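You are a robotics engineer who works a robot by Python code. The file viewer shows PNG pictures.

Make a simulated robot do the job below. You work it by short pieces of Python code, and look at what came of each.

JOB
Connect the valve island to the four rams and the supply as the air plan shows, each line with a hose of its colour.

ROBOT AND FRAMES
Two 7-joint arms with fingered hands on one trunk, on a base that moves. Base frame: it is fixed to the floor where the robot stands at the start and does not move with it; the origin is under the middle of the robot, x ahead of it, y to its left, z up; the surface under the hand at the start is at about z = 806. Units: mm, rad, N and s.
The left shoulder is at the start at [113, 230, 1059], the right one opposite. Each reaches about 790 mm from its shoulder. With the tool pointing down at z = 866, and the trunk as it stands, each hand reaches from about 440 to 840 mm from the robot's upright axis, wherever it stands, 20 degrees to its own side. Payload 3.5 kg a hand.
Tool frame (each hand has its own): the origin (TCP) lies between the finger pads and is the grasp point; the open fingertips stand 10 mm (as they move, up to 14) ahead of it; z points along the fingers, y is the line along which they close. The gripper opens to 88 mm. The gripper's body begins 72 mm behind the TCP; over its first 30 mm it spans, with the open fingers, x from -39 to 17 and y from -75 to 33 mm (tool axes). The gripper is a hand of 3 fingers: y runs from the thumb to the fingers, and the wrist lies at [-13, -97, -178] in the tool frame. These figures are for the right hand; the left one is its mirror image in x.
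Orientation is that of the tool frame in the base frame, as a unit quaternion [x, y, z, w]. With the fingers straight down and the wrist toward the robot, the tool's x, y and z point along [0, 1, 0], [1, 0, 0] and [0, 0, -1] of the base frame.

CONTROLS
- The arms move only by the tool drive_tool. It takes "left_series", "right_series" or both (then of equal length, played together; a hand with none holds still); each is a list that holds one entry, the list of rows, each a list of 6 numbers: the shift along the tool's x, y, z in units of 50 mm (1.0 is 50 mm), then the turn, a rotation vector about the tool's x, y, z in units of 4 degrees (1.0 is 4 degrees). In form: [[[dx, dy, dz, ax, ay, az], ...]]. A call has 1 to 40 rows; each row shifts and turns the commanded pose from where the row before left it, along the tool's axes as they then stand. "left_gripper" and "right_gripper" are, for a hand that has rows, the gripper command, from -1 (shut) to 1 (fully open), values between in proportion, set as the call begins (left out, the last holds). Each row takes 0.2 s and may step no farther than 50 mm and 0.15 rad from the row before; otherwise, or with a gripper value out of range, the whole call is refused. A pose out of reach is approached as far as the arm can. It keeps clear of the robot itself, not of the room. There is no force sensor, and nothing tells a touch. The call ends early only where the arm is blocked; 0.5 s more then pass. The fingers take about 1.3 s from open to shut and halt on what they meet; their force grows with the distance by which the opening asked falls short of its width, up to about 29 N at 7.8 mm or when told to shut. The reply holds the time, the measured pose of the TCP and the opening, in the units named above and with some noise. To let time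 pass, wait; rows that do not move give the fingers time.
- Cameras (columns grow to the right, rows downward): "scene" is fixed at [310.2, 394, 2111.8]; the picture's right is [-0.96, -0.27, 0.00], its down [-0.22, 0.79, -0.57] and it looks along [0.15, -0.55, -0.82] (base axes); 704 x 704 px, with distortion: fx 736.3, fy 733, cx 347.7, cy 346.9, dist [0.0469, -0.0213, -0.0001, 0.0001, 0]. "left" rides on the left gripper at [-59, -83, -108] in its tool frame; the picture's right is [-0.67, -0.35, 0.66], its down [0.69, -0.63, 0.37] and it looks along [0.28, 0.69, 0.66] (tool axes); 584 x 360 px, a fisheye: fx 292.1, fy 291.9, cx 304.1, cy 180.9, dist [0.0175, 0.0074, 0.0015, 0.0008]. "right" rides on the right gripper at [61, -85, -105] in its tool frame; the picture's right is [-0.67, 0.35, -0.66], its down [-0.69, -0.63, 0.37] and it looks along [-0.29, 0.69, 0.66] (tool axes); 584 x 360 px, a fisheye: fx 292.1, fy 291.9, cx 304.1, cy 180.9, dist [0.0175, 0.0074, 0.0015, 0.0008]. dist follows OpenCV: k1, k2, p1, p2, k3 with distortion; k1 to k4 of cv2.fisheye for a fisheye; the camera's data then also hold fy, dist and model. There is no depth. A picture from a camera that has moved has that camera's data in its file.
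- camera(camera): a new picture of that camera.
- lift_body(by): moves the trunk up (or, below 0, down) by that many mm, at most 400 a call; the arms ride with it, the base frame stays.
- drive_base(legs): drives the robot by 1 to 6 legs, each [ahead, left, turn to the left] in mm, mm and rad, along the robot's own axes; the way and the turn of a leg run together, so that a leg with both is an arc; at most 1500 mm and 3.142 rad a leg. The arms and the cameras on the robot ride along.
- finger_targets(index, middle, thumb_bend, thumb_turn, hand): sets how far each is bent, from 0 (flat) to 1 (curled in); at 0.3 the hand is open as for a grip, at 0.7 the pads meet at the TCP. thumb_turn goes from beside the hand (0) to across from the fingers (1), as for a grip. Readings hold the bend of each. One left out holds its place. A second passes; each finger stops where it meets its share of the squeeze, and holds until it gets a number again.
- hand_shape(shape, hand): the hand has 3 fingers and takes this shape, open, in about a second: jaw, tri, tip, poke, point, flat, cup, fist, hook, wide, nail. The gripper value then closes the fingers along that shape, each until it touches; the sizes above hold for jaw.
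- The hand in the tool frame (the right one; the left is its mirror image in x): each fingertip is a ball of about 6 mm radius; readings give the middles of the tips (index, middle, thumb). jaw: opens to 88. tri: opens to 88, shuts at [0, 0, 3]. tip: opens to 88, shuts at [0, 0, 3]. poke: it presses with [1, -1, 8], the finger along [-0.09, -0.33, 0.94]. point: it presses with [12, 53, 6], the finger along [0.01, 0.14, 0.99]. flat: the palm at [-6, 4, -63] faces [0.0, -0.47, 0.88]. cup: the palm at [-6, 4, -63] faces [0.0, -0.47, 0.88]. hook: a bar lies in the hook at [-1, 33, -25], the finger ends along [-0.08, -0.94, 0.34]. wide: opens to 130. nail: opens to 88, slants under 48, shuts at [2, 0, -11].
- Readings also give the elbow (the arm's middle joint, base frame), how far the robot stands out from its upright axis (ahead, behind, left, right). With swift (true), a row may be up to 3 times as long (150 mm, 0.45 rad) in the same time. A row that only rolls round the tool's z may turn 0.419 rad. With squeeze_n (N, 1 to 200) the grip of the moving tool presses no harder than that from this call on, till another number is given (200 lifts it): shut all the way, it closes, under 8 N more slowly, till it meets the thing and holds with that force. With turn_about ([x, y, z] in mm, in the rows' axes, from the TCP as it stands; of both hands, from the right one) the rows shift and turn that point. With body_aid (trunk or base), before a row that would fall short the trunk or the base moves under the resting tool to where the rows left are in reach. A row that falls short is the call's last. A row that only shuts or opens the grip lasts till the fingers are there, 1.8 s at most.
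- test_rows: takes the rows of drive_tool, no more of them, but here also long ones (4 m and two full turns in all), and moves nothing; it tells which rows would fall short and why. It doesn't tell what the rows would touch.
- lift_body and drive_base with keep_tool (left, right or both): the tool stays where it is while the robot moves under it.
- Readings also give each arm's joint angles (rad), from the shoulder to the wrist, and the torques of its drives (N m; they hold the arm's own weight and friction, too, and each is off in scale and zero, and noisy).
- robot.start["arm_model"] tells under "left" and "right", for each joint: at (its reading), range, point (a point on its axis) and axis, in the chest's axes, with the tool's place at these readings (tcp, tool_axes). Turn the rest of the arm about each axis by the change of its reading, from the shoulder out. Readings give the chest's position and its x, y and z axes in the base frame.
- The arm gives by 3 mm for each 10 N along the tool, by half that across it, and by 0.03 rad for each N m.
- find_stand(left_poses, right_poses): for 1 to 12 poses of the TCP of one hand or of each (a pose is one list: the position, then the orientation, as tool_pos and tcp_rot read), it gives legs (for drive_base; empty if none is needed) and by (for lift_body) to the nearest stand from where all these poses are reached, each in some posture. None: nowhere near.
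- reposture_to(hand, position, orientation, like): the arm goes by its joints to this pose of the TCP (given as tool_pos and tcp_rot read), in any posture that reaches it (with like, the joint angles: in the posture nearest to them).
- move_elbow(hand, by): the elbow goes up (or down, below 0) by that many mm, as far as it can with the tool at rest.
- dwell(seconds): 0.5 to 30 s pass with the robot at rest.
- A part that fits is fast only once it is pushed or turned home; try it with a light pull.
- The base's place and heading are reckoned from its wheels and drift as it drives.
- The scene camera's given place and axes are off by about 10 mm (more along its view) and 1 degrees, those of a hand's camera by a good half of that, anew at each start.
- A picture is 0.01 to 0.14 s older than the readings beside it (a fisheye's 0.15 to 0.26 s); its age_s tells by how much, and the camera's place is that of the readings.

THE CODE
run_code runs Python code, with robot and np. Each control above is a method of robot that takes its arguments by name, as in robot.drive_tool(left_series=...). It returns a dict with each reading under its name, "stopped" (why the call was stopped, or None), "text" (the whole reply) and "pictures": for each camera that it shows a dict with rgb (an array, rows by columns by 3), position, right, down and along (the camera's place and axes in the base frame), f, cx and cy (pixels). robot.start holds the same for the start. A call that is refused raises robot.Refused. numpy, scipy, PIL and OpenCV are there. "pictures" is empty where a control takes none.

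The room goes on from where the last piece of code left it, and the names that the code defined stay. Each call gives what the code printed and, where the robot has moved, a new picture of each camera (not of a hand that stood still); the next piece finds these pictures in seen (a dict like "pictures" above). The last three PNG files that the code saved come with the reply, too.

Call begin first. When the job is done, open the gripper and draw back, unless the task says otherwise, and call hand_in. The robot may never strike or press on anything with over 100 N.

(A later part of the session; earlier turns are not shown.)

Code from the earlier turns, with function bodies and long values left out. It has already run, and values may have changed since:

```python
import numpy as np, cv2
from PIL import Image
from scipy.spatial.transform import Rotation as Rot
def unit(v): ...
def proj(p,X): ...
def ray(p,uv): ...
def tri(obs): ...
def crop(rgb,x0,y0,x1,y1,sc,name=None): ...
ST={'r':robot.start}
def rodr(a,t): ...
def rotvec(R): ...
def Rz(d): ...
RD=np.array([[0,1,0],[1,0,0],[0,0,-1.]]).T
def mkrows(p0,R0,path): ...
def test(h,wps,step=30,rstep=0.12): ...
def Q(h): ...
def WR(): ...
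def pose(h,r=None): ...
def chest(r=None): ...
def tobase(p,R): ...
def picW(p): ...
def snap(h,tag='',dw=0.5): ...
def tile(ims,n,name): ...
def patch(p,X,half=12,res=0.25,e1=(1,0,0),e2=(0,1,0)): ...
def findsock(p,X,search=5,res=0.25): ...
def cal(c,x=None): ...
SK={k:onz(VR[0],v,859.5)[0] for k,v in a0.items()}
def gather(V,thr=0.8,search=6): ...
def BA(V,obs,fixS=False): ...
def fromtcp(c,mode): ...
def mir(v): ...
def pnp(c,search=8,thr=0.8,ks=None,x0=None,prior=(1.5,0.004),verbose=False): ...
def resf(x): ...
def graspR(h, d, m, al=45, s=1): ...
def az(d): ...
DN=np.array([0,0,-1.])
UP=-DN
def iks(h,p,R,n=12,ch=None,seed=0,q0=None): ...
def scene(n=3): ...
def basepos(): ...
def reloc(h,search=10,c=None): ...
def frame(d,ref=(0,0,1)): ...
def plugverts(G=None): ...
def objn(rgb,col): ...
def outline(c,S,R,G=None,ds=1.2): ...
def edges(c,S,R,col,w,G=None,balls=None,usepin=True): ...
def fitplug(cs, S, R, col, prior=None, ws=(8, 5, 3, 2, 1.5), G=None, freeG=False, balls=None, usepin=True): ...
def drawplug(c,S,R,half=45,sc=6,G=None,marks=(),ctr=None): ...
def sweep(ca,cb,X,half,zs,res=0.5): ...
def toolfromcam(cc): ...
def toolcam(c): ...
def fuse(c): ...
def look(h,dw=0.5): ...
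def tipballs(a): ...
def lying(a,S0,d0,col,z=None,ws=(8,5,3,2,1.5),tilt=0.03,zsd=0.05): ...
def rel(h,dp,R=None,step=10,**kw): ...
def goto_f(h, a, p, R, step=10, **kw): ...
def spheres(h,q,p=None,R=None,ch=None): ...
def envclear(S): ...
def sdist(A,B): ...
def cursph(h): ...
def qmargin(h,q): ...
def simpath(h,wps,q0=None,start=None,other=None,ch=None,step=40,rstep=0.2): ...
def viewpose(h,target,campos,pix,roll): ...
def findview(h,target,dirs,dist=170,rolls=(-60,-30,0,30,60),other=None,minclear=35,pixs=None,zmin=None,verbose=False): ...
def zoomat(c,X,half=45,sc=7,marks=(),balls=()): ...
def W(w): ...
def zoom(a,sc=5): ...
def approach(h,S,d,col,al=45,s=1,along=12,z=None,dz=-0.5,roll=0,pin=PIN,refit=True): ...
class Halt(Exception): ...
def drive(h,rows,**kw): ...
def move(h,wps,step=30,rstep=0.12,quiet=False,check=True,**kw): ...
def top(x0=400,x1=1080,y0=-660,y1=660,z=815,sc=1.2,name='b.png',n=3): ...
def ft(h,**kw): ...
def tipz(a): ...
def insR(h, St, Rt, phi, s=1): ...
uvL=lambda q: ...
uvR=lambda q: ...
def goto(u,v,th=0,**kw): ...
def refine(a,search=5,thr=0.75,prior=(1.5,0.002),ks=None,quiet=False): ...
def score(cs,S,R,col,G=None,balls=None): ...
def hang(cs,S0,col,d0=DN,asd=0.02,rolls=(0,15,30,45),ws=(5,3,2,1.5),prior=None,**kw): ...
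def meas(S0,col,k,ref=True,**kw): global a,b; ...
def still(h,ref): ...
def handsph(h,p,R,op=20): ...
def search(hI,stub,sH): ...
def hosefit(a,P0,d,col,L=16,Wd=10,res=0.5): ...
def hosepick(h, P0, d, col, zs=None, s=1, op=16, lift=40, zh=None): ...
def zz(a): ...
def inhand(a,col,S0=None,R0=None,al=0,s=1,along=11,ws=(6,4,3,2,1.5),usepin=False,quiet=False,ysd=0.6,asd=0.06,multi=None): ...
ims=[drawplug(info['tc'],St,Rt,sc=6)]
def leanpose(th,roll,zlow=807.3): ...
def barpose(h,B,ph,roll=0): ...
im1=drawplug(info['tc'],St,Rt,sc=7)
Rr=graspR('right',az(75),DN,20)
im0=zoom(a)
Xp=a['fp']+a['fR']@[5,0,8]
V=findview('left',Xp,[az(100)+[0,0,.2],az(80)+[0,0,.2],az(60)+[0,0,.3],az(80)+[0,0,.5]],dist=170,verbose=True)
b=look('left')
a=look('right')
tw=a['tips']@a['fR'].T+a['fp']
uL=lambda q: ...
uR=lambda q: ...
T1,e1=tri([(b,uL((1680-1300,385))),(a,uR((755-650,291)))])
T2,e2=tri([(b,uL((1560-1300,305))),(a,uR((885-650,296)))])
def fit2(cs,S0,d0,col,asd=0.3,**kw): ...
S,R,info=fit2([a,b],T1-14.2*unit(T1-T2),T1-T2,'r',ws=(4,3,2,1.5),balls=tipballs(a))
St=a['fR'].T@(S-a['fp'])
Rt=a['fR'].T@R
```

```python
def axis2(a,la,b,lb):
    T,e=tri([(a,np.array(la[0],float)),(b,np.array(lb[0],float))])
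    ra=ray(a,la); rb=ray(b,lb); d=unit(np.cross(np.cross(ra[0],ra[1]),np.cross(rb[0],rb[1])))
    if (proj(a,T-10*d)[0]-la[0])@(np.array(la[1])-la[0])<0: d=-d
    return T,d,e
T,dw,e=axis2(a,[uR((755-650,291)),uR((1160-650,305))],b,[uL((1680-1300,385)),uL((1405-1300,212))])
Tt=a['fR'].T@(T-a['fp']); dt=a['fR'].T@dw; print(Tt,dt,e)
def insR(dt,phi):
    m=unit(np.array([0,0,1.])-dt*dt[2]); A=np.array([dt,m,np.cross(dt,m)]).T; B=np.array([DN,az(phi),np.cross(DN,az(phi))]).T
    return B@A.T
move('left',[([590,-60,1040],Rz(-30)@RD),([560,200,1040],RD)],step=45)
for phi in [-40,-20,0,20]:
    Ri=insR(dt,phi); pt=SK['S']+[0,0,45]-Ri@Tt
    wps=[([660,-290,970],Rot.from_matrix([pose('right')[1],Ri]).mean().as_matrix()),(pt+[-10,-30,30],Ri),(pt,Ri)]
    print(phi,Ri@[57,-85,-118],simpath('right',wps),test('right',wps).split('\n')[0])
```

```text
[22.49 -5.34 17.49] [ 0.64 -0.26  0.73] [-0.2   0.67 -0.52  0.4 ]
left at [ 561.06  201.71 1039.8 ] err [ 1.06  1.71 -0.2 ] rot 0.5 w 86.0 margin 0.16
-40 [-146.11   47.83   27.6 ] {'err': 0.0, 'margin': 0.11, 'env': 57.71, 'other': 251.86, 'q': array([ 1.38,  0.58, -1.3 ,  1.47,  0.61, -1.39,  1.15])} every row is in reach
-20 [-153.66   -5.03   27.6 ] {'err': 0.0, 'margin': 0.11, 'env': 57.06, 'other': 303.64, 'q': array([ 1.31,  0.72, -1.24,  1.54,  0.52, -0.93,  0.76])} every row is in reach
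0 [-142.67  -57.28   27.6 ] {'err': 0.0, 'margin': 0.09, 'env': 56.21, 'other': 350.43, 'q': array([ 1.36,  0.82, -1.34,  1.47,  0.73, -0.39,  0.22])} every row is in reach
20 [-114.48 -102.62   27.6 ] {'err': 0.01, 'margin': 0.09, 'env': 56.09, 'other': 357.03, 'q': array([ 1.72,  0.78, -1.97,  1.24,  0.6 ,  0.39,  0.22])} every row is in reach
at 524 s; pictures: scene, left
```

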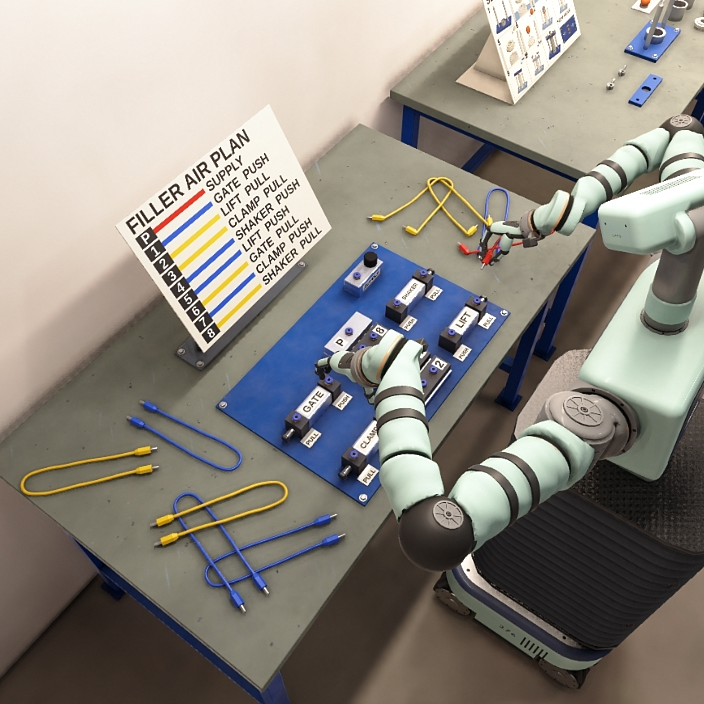

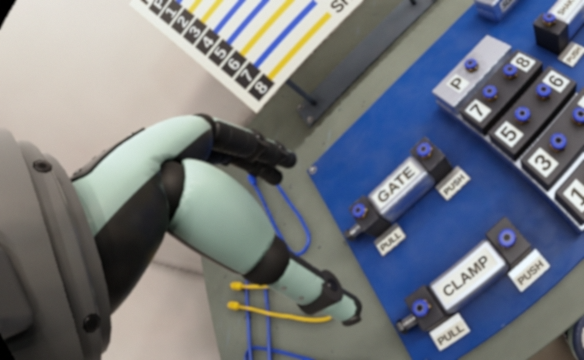

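```python
import inspect
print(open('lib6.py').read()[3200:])
a=look('right'); print(a['fp'],a['tips'],ST['r']['right_grip_width'])
Image.fromarray(crop(a['rgb'],0,0,584,360,2)).save('a.png')
top()
Image.fromarray(zoom(a,7)).save('c.png')
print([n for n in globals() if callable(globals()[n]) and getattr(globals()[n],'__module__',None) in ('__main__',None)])
```

```text
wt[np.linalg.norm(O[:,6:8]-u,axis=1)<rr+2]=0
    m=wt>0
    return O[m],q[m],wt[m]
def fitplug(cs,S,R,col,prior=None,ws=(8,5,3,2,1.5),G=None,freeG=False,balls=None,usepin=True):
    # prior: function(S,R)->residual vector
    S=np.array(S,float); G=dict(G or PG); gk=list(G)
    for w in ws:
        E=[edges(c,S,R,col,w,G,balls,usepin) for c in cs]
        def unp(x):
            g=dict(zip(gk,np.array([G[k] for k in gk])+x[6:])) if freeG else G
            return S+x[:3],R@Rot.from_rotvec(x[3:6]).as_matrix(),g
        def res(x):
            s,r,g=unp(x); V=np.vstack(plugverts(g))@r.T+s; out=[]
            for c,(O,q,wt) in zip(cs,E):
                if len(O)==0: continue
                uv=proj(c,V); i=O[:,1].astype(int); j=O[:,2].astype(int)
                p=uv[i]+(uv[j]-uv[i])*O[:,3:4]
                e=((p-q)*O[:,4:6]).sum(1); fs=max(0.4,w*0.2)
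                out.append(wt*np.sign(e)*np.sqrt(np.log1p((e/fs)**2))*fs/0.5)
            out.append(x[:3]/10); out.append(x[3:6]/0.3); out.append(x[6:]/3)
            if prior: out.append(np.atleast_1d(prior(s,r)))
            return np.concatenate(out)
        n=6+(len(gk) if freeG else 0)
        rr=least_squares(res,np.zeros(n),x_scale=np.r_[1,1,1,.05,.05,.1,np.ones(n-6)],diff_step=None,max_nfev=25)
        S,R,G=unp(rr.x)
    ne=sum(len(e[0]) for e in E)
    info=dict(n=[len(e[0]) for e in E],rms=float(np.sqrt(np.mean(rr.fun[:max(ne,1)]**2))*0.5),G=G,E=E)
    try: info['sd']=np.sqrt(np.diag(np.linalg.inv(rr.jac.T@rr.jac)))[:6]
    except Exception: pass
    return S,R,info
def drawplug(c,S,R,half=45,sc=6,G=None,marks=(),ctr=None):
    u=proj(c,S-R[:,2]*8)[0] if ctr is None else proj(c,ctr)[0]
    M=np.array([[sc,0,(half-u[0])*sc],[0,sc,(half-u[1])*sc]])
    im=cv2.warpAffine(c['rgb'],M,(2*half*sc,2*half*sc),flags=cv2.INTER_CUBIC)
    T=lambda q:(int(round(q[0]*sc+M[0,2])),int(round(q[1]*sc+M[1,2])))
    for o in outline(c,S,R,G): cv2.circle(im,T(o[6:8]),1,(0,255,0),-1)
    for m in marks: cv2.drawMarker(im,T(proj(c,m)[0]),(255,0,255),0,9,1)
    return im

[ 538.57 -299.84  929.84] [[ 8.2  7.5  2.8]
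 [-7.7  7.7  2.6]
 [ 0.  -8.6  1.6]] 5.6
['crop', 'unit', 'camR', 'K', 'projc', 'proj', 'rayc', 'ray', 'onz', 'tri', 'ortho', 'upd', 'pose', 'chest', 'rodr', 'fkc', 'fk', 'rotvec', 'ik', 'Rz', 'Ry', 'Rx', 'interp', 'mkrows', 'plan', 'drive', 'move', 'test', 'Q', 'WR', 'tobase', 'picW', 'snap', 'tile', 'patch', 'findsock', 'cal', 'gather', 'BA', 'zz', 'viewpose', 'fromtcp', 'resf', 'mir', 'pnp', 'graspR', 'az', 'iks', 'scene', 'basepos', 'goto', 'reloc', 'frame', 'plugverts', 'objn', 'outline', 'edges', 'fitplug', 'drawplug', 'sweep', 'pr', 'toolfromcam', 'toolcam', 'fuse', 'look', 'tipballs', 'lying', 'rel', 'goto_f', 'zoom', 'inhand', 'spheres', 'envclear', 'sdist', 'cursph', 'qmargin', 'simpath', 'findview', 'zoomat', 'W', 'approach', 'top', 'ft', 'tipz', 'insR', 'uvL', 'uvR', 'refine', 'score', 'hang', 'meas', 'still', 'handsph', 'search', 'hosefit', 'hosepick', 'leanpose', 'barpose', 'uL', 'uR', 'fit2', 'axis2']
at 524 s; pictures: scene, a.png, b.png, c.png
```

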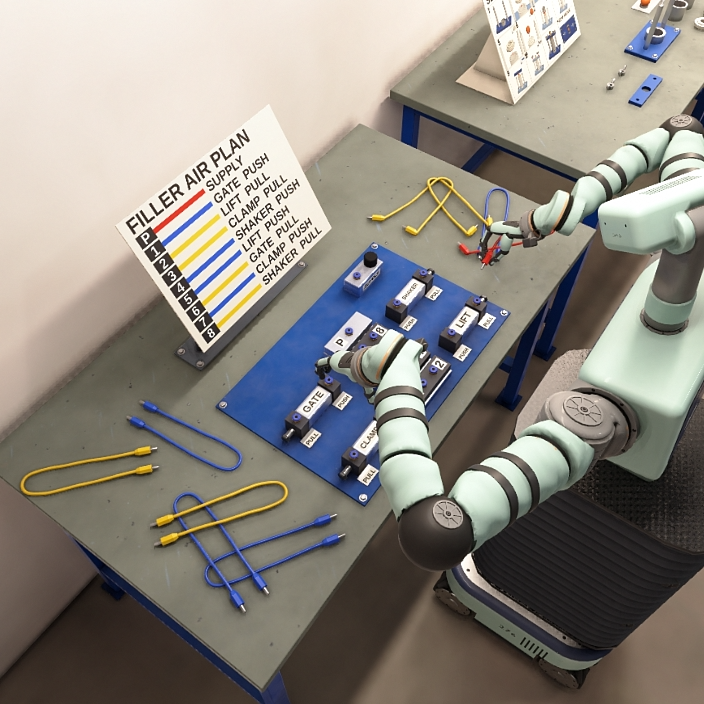

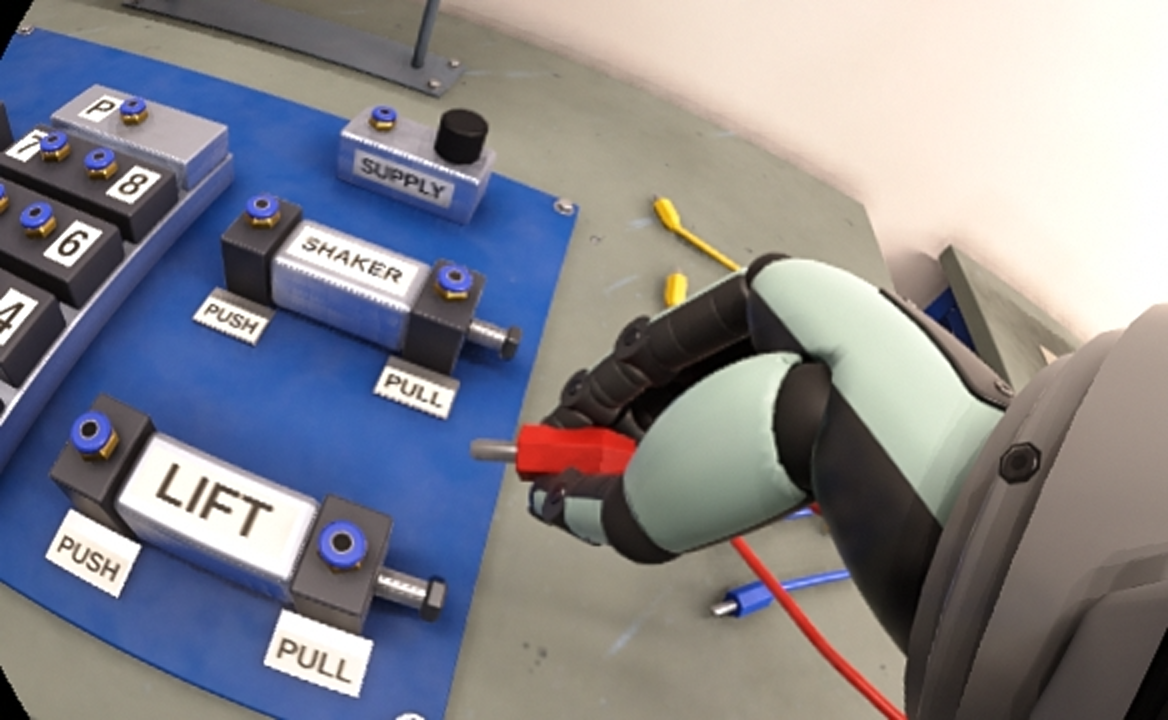

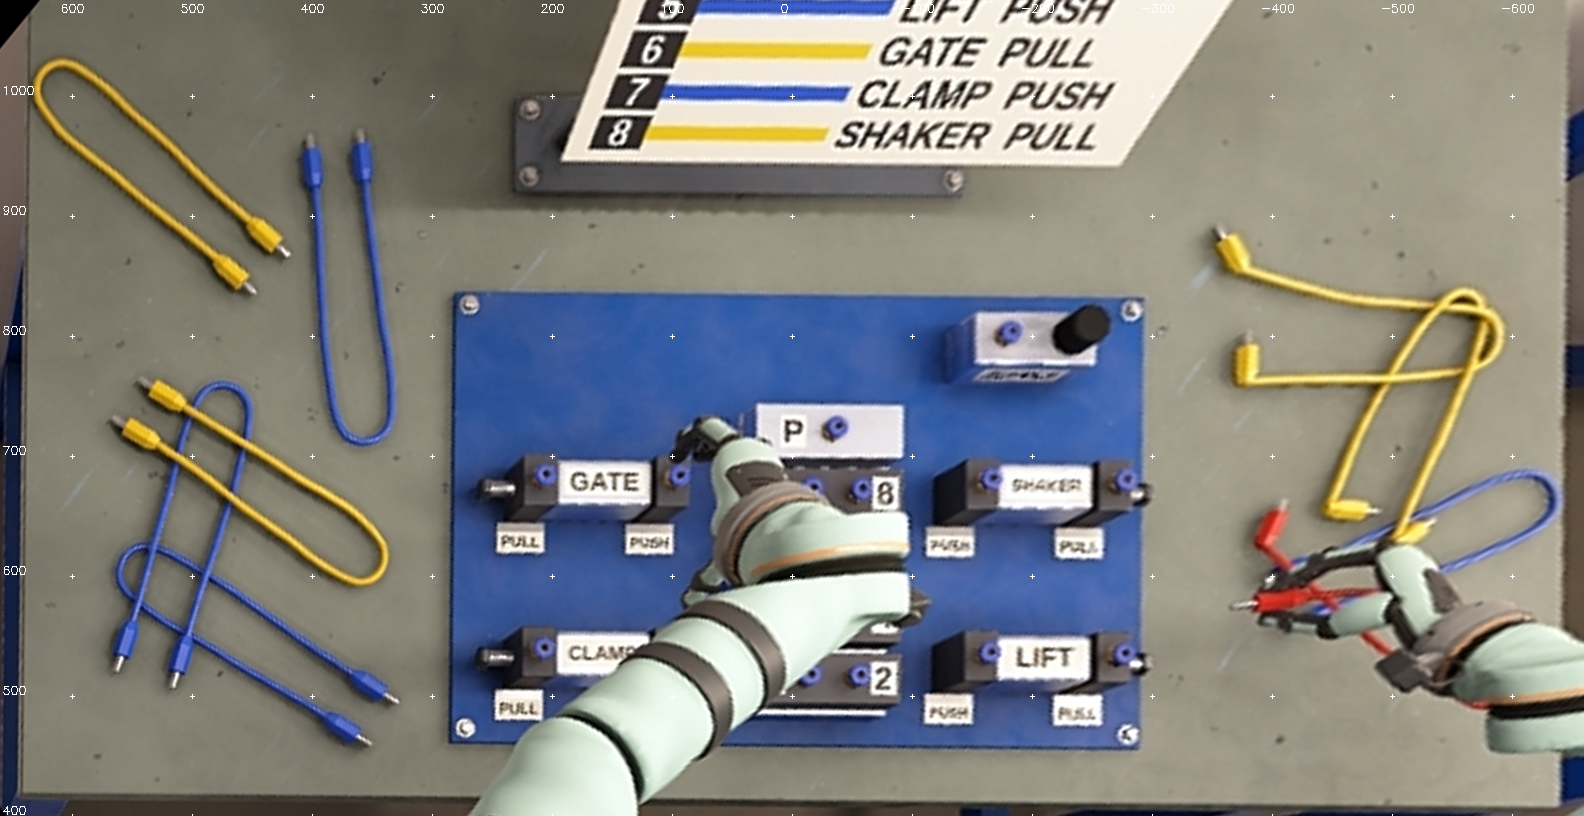

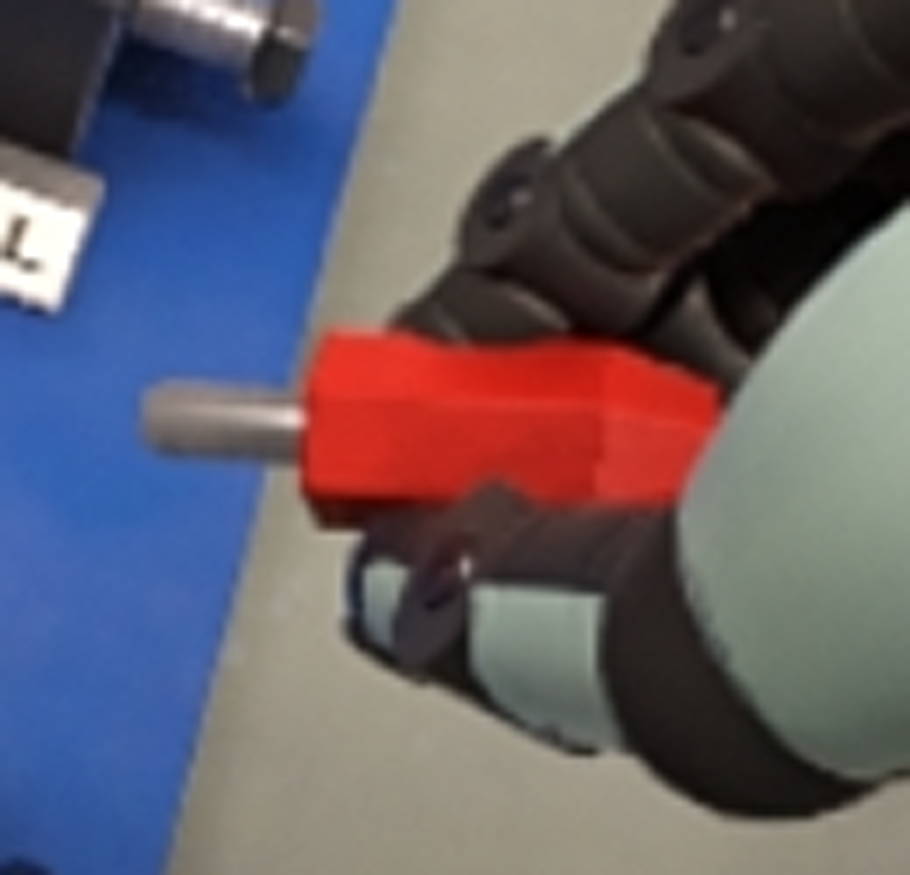

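```python
h='right'
Ri=insR(dt,-25); pt=SK['S']+[0,0,45]-Ri@Tt
p0,R0=pose(h); Rm_=R0@Rot.from_rotvec(0.5*rotvec(R0.T@Ri)).as_matrix()
wps=[([660,-290,970],Rm_),(pt+[-10,-30,30],Ri),(pt,Ri)]
print(Ri,pt,test(h,wps)); print(simpath(h,wps))
move(h,wps,step=25,rstep=0.1)
a=look(h); print(a['fp'],a['tips'],ST['r']['right_grip_width'], Q(h))
Image.fromarray(crop(a['rgb'],0,0,584,360,2)).save('a.png')
Image.fromarray(zoom(a,7)).save('c.png')
```

```text
[[-0.45  0.64  0.62]
 [ 0.63  0.72 -0.29]
 [-0.64  0.26 -0.73]] [ 786.81 -157.5   931.1 ] every row is in reach
right fingertips at the last pose, as now bent (base frame): [[588.0, -683.0, 928.0], [592.0, -695.0, 938.0], [576.0, -696.0, 929.0]]
{'err': 0.0, 'margin': 0.11, 'env': 57.28, 'other': 289.83, 'q': array([ 1.32,  0.69, -1.25,  1.54,  0.52, -1.05,  0.87])}
right at [ 789.02 -158.88  932.  ] err [ 2.21 -1.38  0.9 ] rot 0.5 w 5.7 margin 0.95
[ 788.63 -157.62  932.34] [[ 8.2  7.5  2.8]
 [-6.8  5.7  1.8]
 [ 0.8 -8.7  2. ]] 5.7 [ 1.39  0.71 -1.34  1.56  0.53 -1.05  0.96]
at 530 s; pictures: scene, right, a.png, c.png
```

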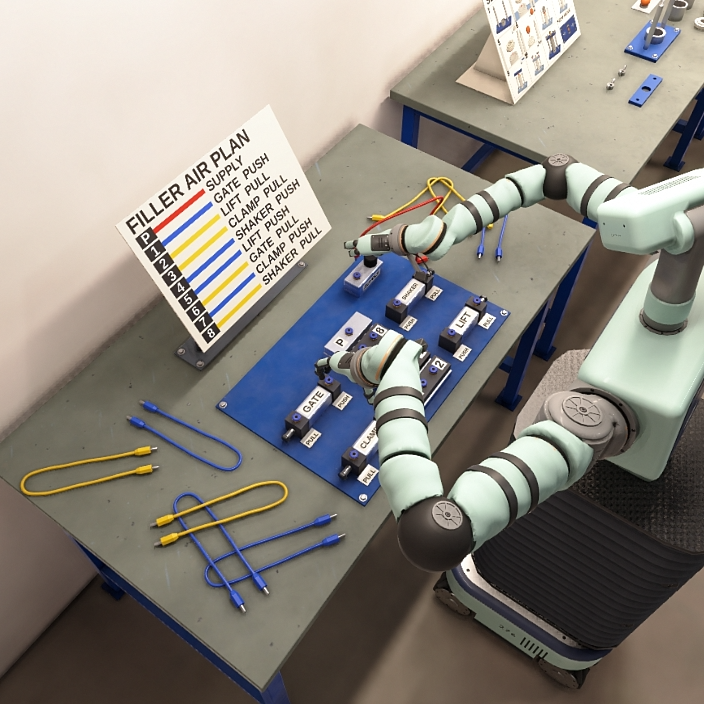

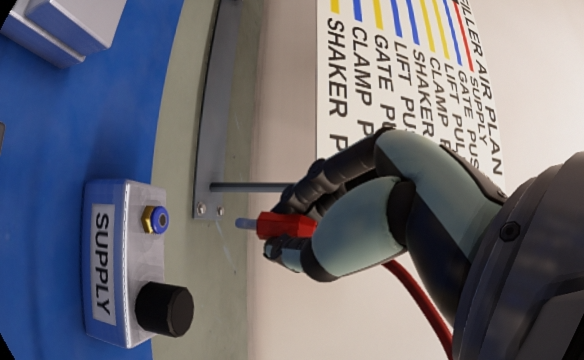

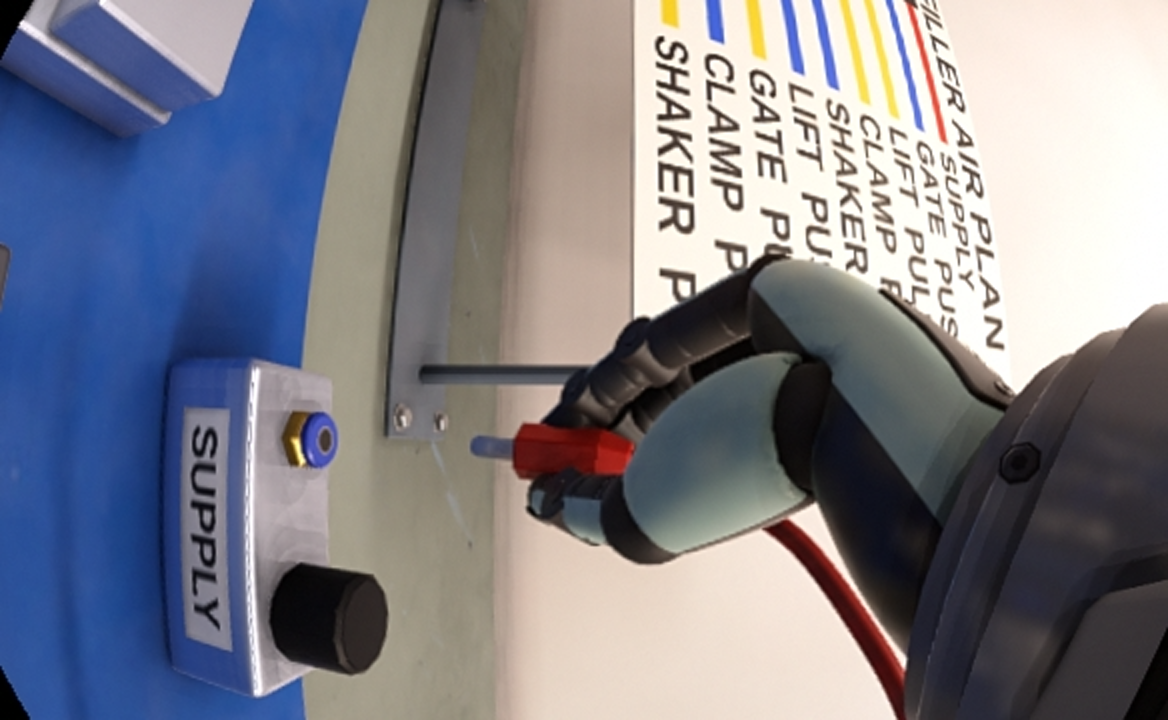

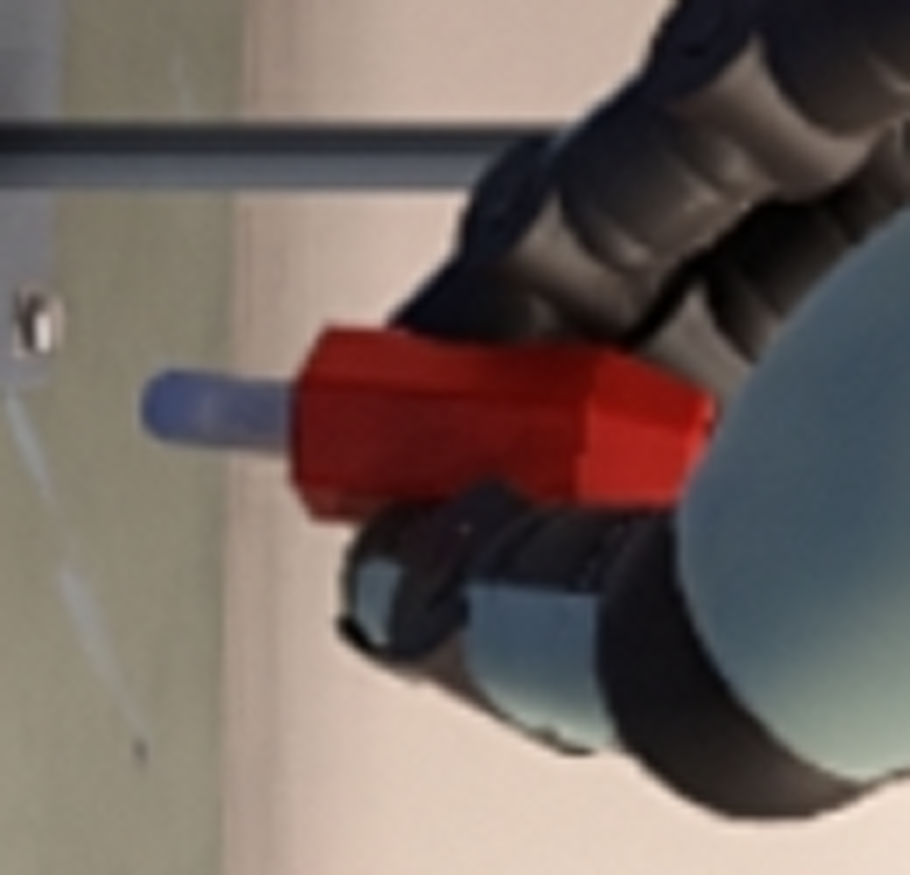

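```python
tg=SK['S']+[0,0,15]
V=findview('left',tg,[az(100)+[0,0,0.35],az(115)+[0,0,0.4],az(90)+[0,0,0.45],az(125)+[0,0,0.5]],dist=150,minclear=25,verbose=True)
pl,Rl=V[0][1:3]
p0,R0=pose('left')
wps=[(pl+[-30,40,50],Rl),(pl,Rl)]
print(test('left',wps),simpath('left',wps))
```

```text
1.59 [ 826.11 -102.79  864.71] [ 1.52  0.32 -1.97  0.53  0.56  0.51  1.61] (np.float64(27.327489669826832), np.float64(48.23405973981818), 3, -30)
1.5 [828.94 -86.39 858.14] [ 1.37  0.3  -1.08  0.55  1.93 -0.63 -0.43] (np.float64(29.765906632731685), np.float64(37.416486223984094), 3, 0)
every row is in reach
left fingertips at the last pose, as now bent (base frame): [[663.0, -691.0, 888.0], [675.0, -685.0, 879.0], [606.0, -622.0, 843.0]] {'err': 0.02, 'margin': 0.22, 'env': 27.33, 'other': 45.38, 'q': array([ 1.22,  0.23, -0.67,  0.52,  2.06, -0.62, -0.53])}
at 530 s; pictures: scene
```

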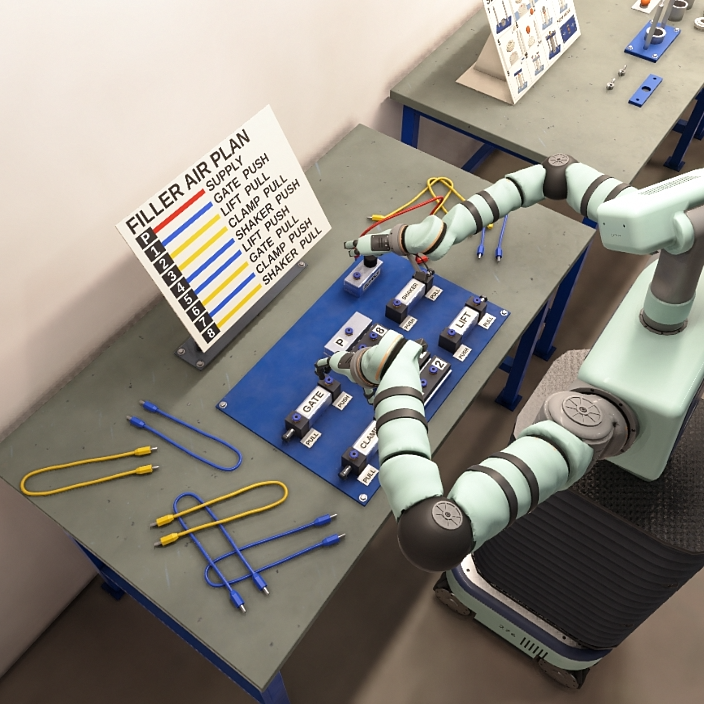

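```python
V=findview('left',tg,[az(110)+[0,0,0.45],az(120)+[0,0,0.45],az(125)+[0,0,0.55]],dist=175,minclear=30,verbose=True)
pl,Rl=V[0][1:3]
wps=[(pl+[-30,40,50],Rl),(pl,Rl)]
move('left',wps,grip=-0.9,step=35)
rel('right',[0,0,-28],step=10)
a=look('right'); b=look('left')
tile([zoomat(a,SK['S']+[0,0,25],70,5,marks=[SK['S']]),zoomat(b,SK['S']+[0,0,25],70,5,marks=[SK['S']])],2,'a.png')
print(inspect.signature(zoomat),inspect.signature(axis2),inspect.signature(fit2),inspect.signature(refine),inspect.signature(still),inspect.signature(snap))
```

```text
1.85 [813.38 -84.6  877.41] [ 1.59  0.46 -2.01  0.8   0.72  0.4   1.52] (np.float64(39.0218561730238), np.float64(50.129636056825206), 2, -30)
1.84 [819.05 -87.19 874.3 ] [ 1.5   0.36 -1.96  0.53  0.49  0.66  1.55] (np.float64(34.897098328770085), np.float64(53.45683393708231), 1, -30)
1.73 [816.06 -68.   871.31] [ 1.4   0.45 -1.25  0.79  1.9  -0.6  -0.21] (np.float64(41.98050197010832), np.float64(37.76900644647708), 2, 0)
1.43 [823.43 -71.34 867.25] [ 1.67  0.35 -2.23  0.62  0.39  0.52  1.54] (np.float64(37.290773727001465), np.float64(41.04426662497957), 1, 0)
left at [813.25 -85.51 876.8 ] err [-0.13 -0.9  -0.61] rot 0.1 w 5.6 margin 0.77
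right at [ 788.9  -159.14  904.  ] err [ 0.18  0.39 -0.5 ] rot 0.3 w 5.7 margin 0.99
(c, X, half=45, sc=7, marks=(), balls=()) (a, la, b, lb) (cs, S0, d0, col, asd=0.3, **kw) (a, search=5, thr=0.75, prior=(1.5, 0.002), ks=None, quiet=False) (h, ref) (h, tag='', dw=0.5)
at 535 s; pictures: scene, right, left, a.png
```

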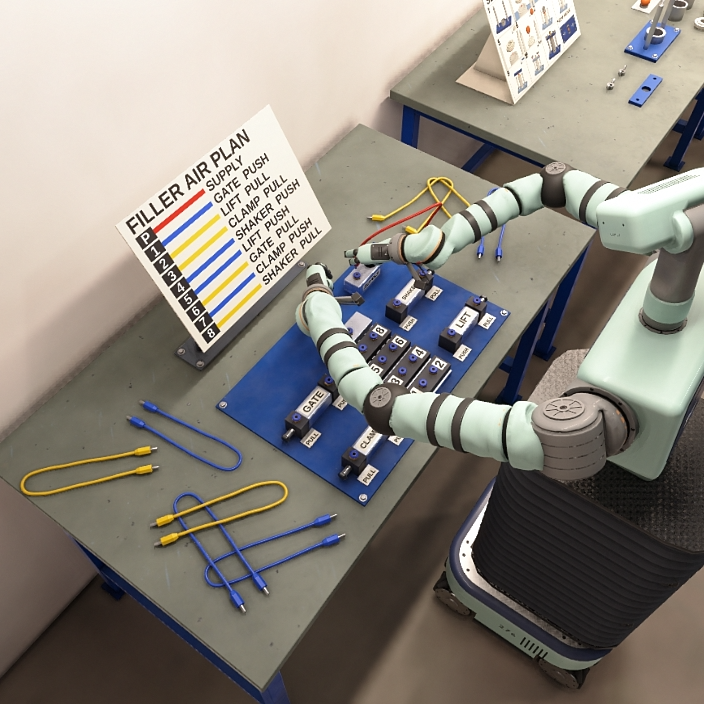

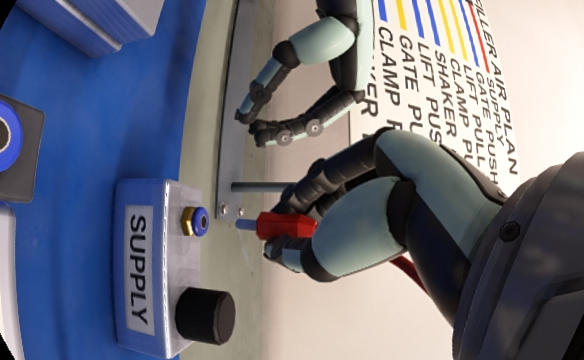

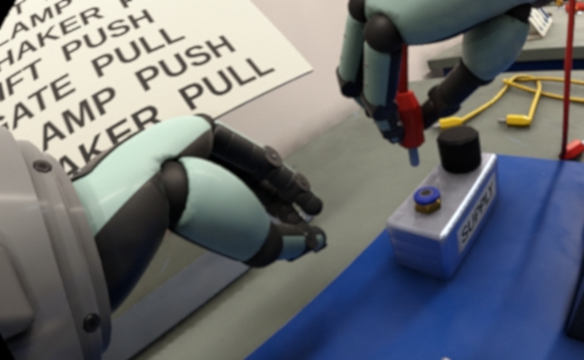

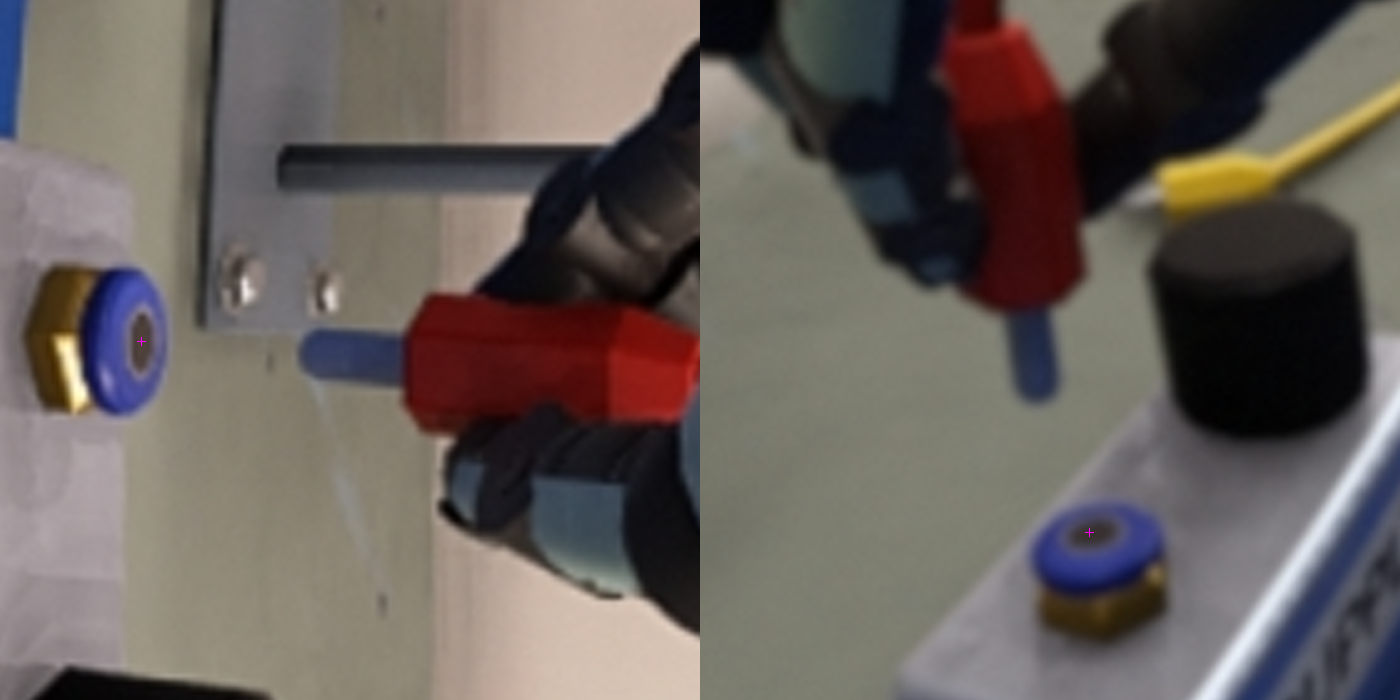

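```python
src='''
def onsock(a,k,search=4,quiet=False):
    f=findsock(a,SK[k],search)
    if f is None or f[1]<0.6:
        if not quiet: print('no socket',a['h'],f and f[1])
        return a
    v=ray(a,f[0])[0]; e=SK[k]-a['position']; e=e-v*(e@v); q=dict(a); q['position']=a['position']+e
    if 'fp' in a: q['fp']=a['fp']+e
    if not quiet: print('onsock',a['h'],e,round(f[1],2))
    return q
def vaxes(a,X):
    v=np.asarray(X,float)-a['position']; v[2]=0; v=unit(v); return np.cross(v,UP),v
def vview(a,X,w=22,z0=-14,z1=66,sc=8,marks=(),lines=(),grid=True):
    X=np.asarray(X,float); e,v=vaxes(a,X); xs=np.arange(-w*sc,w*sc+1)/sc; zs=z1-np.arange((z1-z0)*sc+1)/sc
    A,B=np.meshgrid(xs,zs); P=X+A.reshape(-1,1)*e+B.reshape(-1,1)*UP; uv=proj(a,P).astype(np.float32)
    im=cv2.remap(a['rgb'],uv[:,0].reshape(A.shape),uv[:,1].reshape(A.shape),cv2.INTER_CUBIC)
    im=(255*(im/255.)**0.75).astype(np.uint8)
    def T(M):
        r=np.asarray(M,float)-a['position']; t=((X-a['position'])@v)/(r@v); q=a['position']+t*r-X
        return int(round((q@e+w)*sc)),int(round((z1-q[2])*sc))
    if grid:
        for z in range(int(np.ceil(z0/5))*5,z1+1,5):
            cv2.circle(im,(w*sc,int((z1-z)*sc)),1,(0,255,0),-1)
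            if z%10==0: cv2.putText(im,str(z),(1,int((z1-z)*sc)+4),0,0.4,(255,255,255),1)
    for m in marks: cv2.drawMarker(im,T(m),(255,0,255),0,9,1)
    for L in lines:
        for q in L: cv2.circle(im,T(q),1,(0,255,255),-1)
    return im
def vpix(a,X,x,z):
    e,v=vaxes(a,X); return proj(a,np.asarray(X,float)+x*e+z*UP)[0]
'''
open('lib16.py','w').write(src); exec(src)
a2=onsock(a,'S'); b2=onsock(b,'S')
tile([vview(a2,SK['S'],sc=10),vview(b2,SK['S'],sc=10)],2,'a.png')
print(vaxes(a2,SK['S']),vaxes(b2,SK['S']),a2['position']-SK['S'],b2['position']-SK['S'])
S0=a2['fp']+a2['fR']@(Tt-14.2*dt)
S1,R1,info=fit2([a2,b2],S0,a2['fR']@dt,'r'); print(S1+14.2*R1[:,2]-SK['S'],R1[:,2],info['rms'],info['n'])
tile([drawplug(a2,S1,R1),drawplug(b2,S1,R1)],2,'c.png')
```

```text
onsock right [ 0.    0.19 -0.  ] 0.87
onsock left [0.46 0.16 0.2 ] 0.86
(array([-0.02, -1.  , -0.  ]), array([ 1.  , -0.02,  0.  ])) (array([-0.82, -0.57, -0.  ]), array([ 0.57, -0.82,  0.  ])) [-150.14    2.76   75.  ] [-87.41 125.77  99.34]
[-1.28  0.77 19.2 ] [-0.01  0.04 -1.  ] 0.22267562225997717 [105, 87]
at 535 s; pictures: a.png, c.png
```

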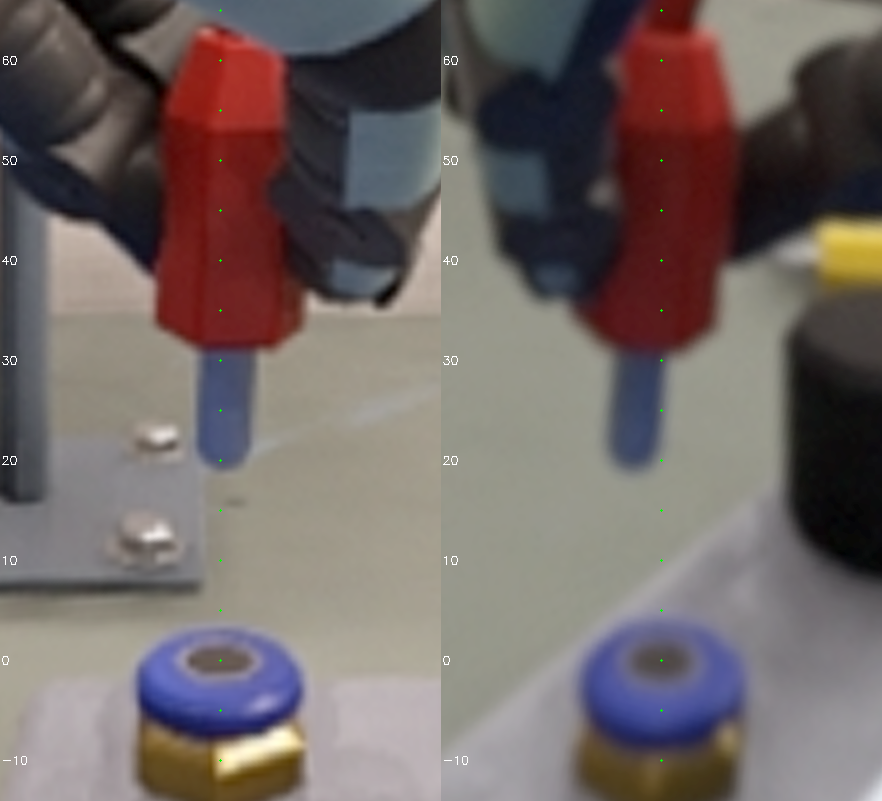

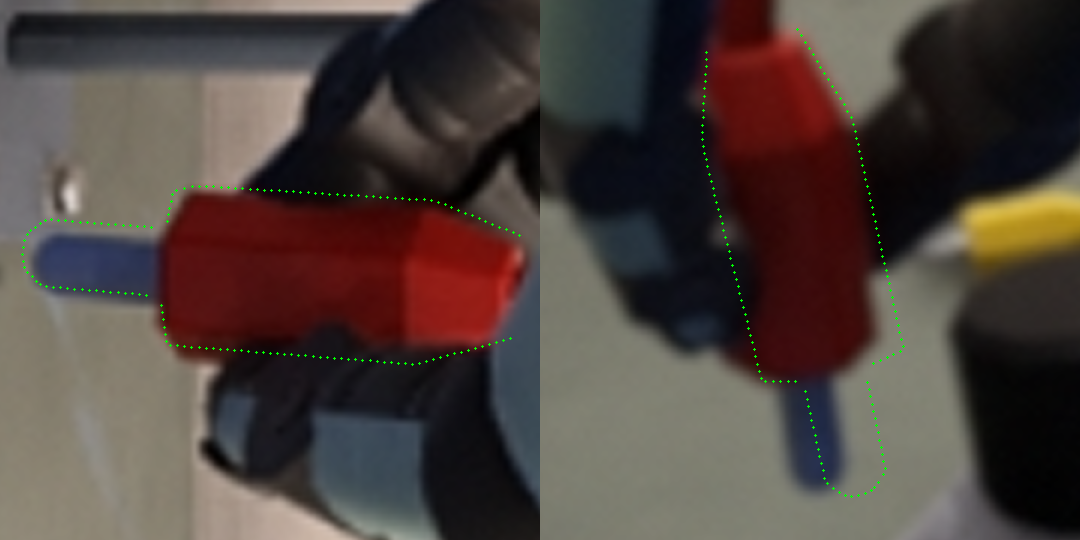

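```python
src='''
def picked(a,b,X,pa,pb):
    # pa=(x_ball,z_ball,x_rear,z_rear) in the upright view of a; same for b
    B,_=tri([(a,vpix(a,X,pa[0],pa[1])),(b,vpix(b,X,pb[0],pb[1]))])
    ns=[]
    for c,p in [(a,pa),(b,pb)]:
        r=ray(c,np.array([vpix(c,X,p[0],p[1]),vpix(c,X,p[2],p[3])])); ns.append(np.cross(r[0],r[1]))
    d=unit(np.cross(*ns)); d*=-np.sign(d[2])
    return B+2.8*d,d
def rot2(a,b):
    c=np.cross(a,b); s=np.linalg.norm(c)
    return np.eye(3) if s<1e-9 else rodr(c/s,np.arctan2(s,a@b))
def aim(h,T,d,T1,d1=DN,step=4,**kw):
    # move so that the tip T with direction d comes to T1,d1 (relative to the measured pose)
    p,R=pose(h); A=rot2(unit(d),unit(d1))
    return move(h,[(T1+A@(p-T),A@R)],step=step,rstep=0.06,quiet=True,**kw)
def tq(h): return np.array(ST['r'][h+'_joint torques'])
'''
open('lib17.py','w').write(src); exec(src)
print([k for k in ST['r'] if 'right' in k])
T,d=picked(a2,b2,SK['S'],(0.3,22,1.2,60),(-2.8,22,1.1,62)); print(T-SK['S'],d)
Tt=a2['fR'].T@(T-a2['fp']); dt=a2['fR'].T@d; print(Tt,dt)
aim('right',T,d,SK['S']+[0,0,6])
a=onsock(look('right'),'S'); b=onsock(look('left'),'S')
tile([vview(a,SK['S'],sc=10),vview(b,SK['S'],sc=10)],2,'a.png')
print(a['fp']+a['fR']@Tt-SK['S'],a['fR']@dt)
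```

```text
['right_tool_pos', 'right_tcp_rot', 'right_grip_width', 'right_shape', 'right_bend', 'right_fingertips', 'right_joint angles', 'right_joint torques', 'right_elbow']
[ 4.02 -0.33 17.93] [ 0.1   0.02 -0.99]
[21.95 -3.8  19.84] [ 0.59 -0.18  0.78]
onsock right [ 0.34 -1.09  0.7 ] 0.86
onsock left [0.45 0.13 0.23] 0.85
[-0.29 -0.44  7.29] [ 0.01 -0.   -1.  ]
at 538 s; pictures: scene, right, a.png
```

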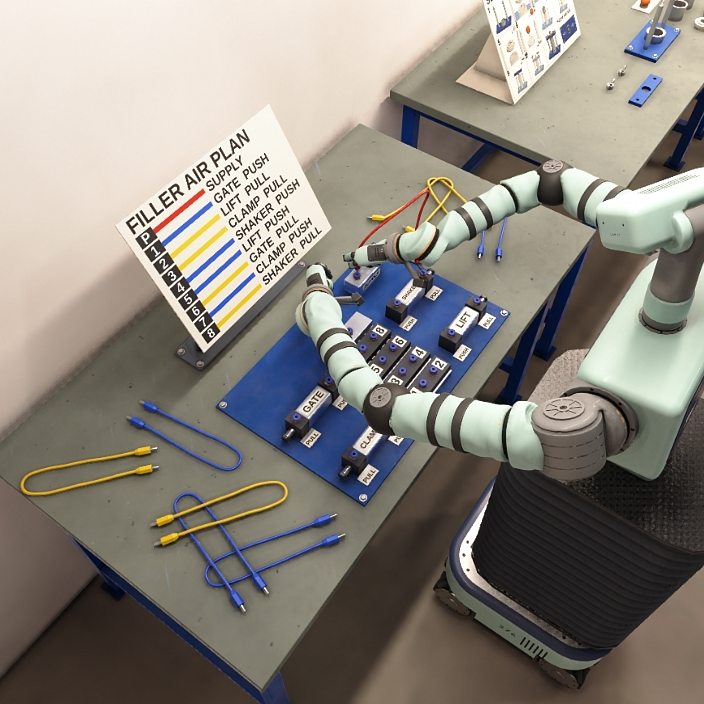

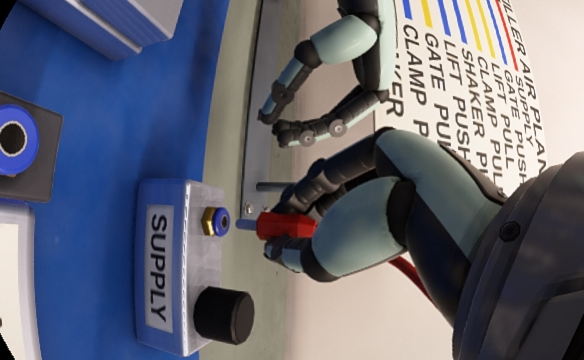

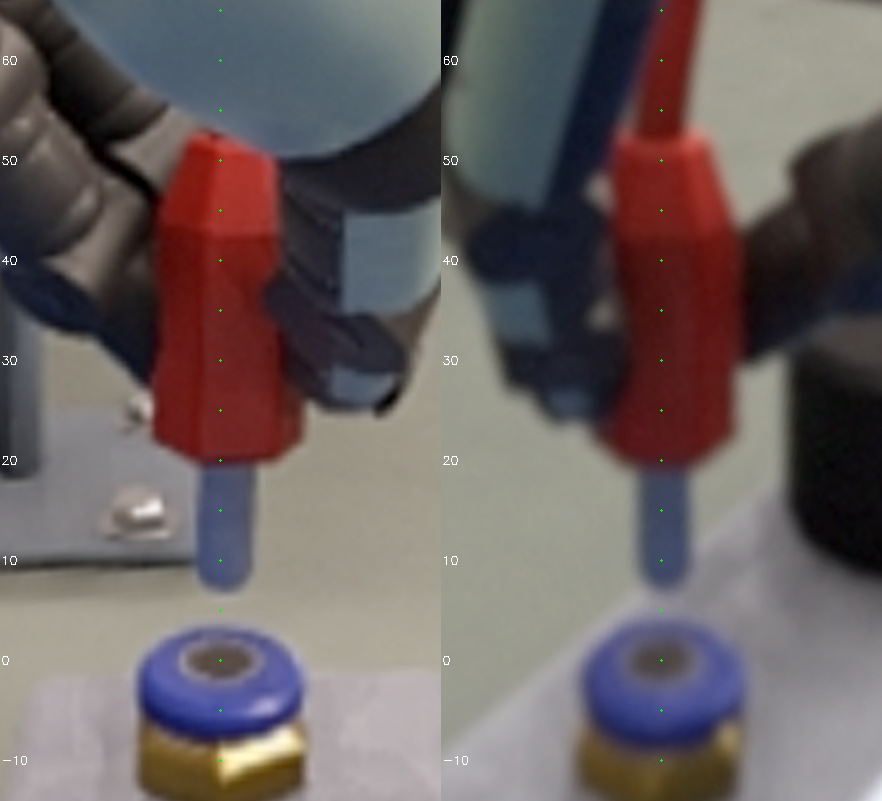

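```python
def zrow(h,dp,n=1,**kw):
    p,R=pose(h); v=R.T@np.asarray(dp,float)/50/n
    return drive(h,[[*map(float,v),0,0,0]]*n,**kw)
ims=[];ims2=[]; t0=tq('right'); z0=pose('right')[0]
for dp,n in [([0,0.3,-8],4),([0,0,-3],2),([0,0,-3],2),([0,0,-3],2)]:
    zrow('right',dp,n); a=onsock(look('right',0.5),'S',quiet=True); b=onsock(still('left',b),'S',quiet=True) if False else still('left',b)
    print(pose('right')[0]-z0,tq('right')-t0,ST['r']['right_grip_width'],a['fp']+a['fR']@Tt-SK['S'])
    ims.append(vview(a,SK['S'],z1=56,sc=8)); ims2.append(vview(b,SK['S'],z1=56,sc=8))
tile(ims+ims2,4,'a.png')
```

```text
[-0.59  0.74 -7.3 ] [ 0.17  0.21 -0.4   0.26  0.01  0.    0.03] 5.7 [-1.33  1.3  -1.04]
[  0.36  -0.4  -11.  ] [-0.45 -0.03 -0.67  0.29  0.14  0.05  0.04] 5.7 [-0.45  0.63 -4.15]
[  0.61   0.65 -13.  ] [-2.14 -0.31 -1.62  0.32  0.47  0.05  0.06] 5.7 [-0.11  0.66 -6.2 ]
[  0.68   0.47 -16.5 ] [-1.91 -0.27 -1.44  0.44  0.4   0.03  0.04] 6.6 [ 0.17  0.55 -9.26]
at 543 s; pictures: scene, right, a.png
```

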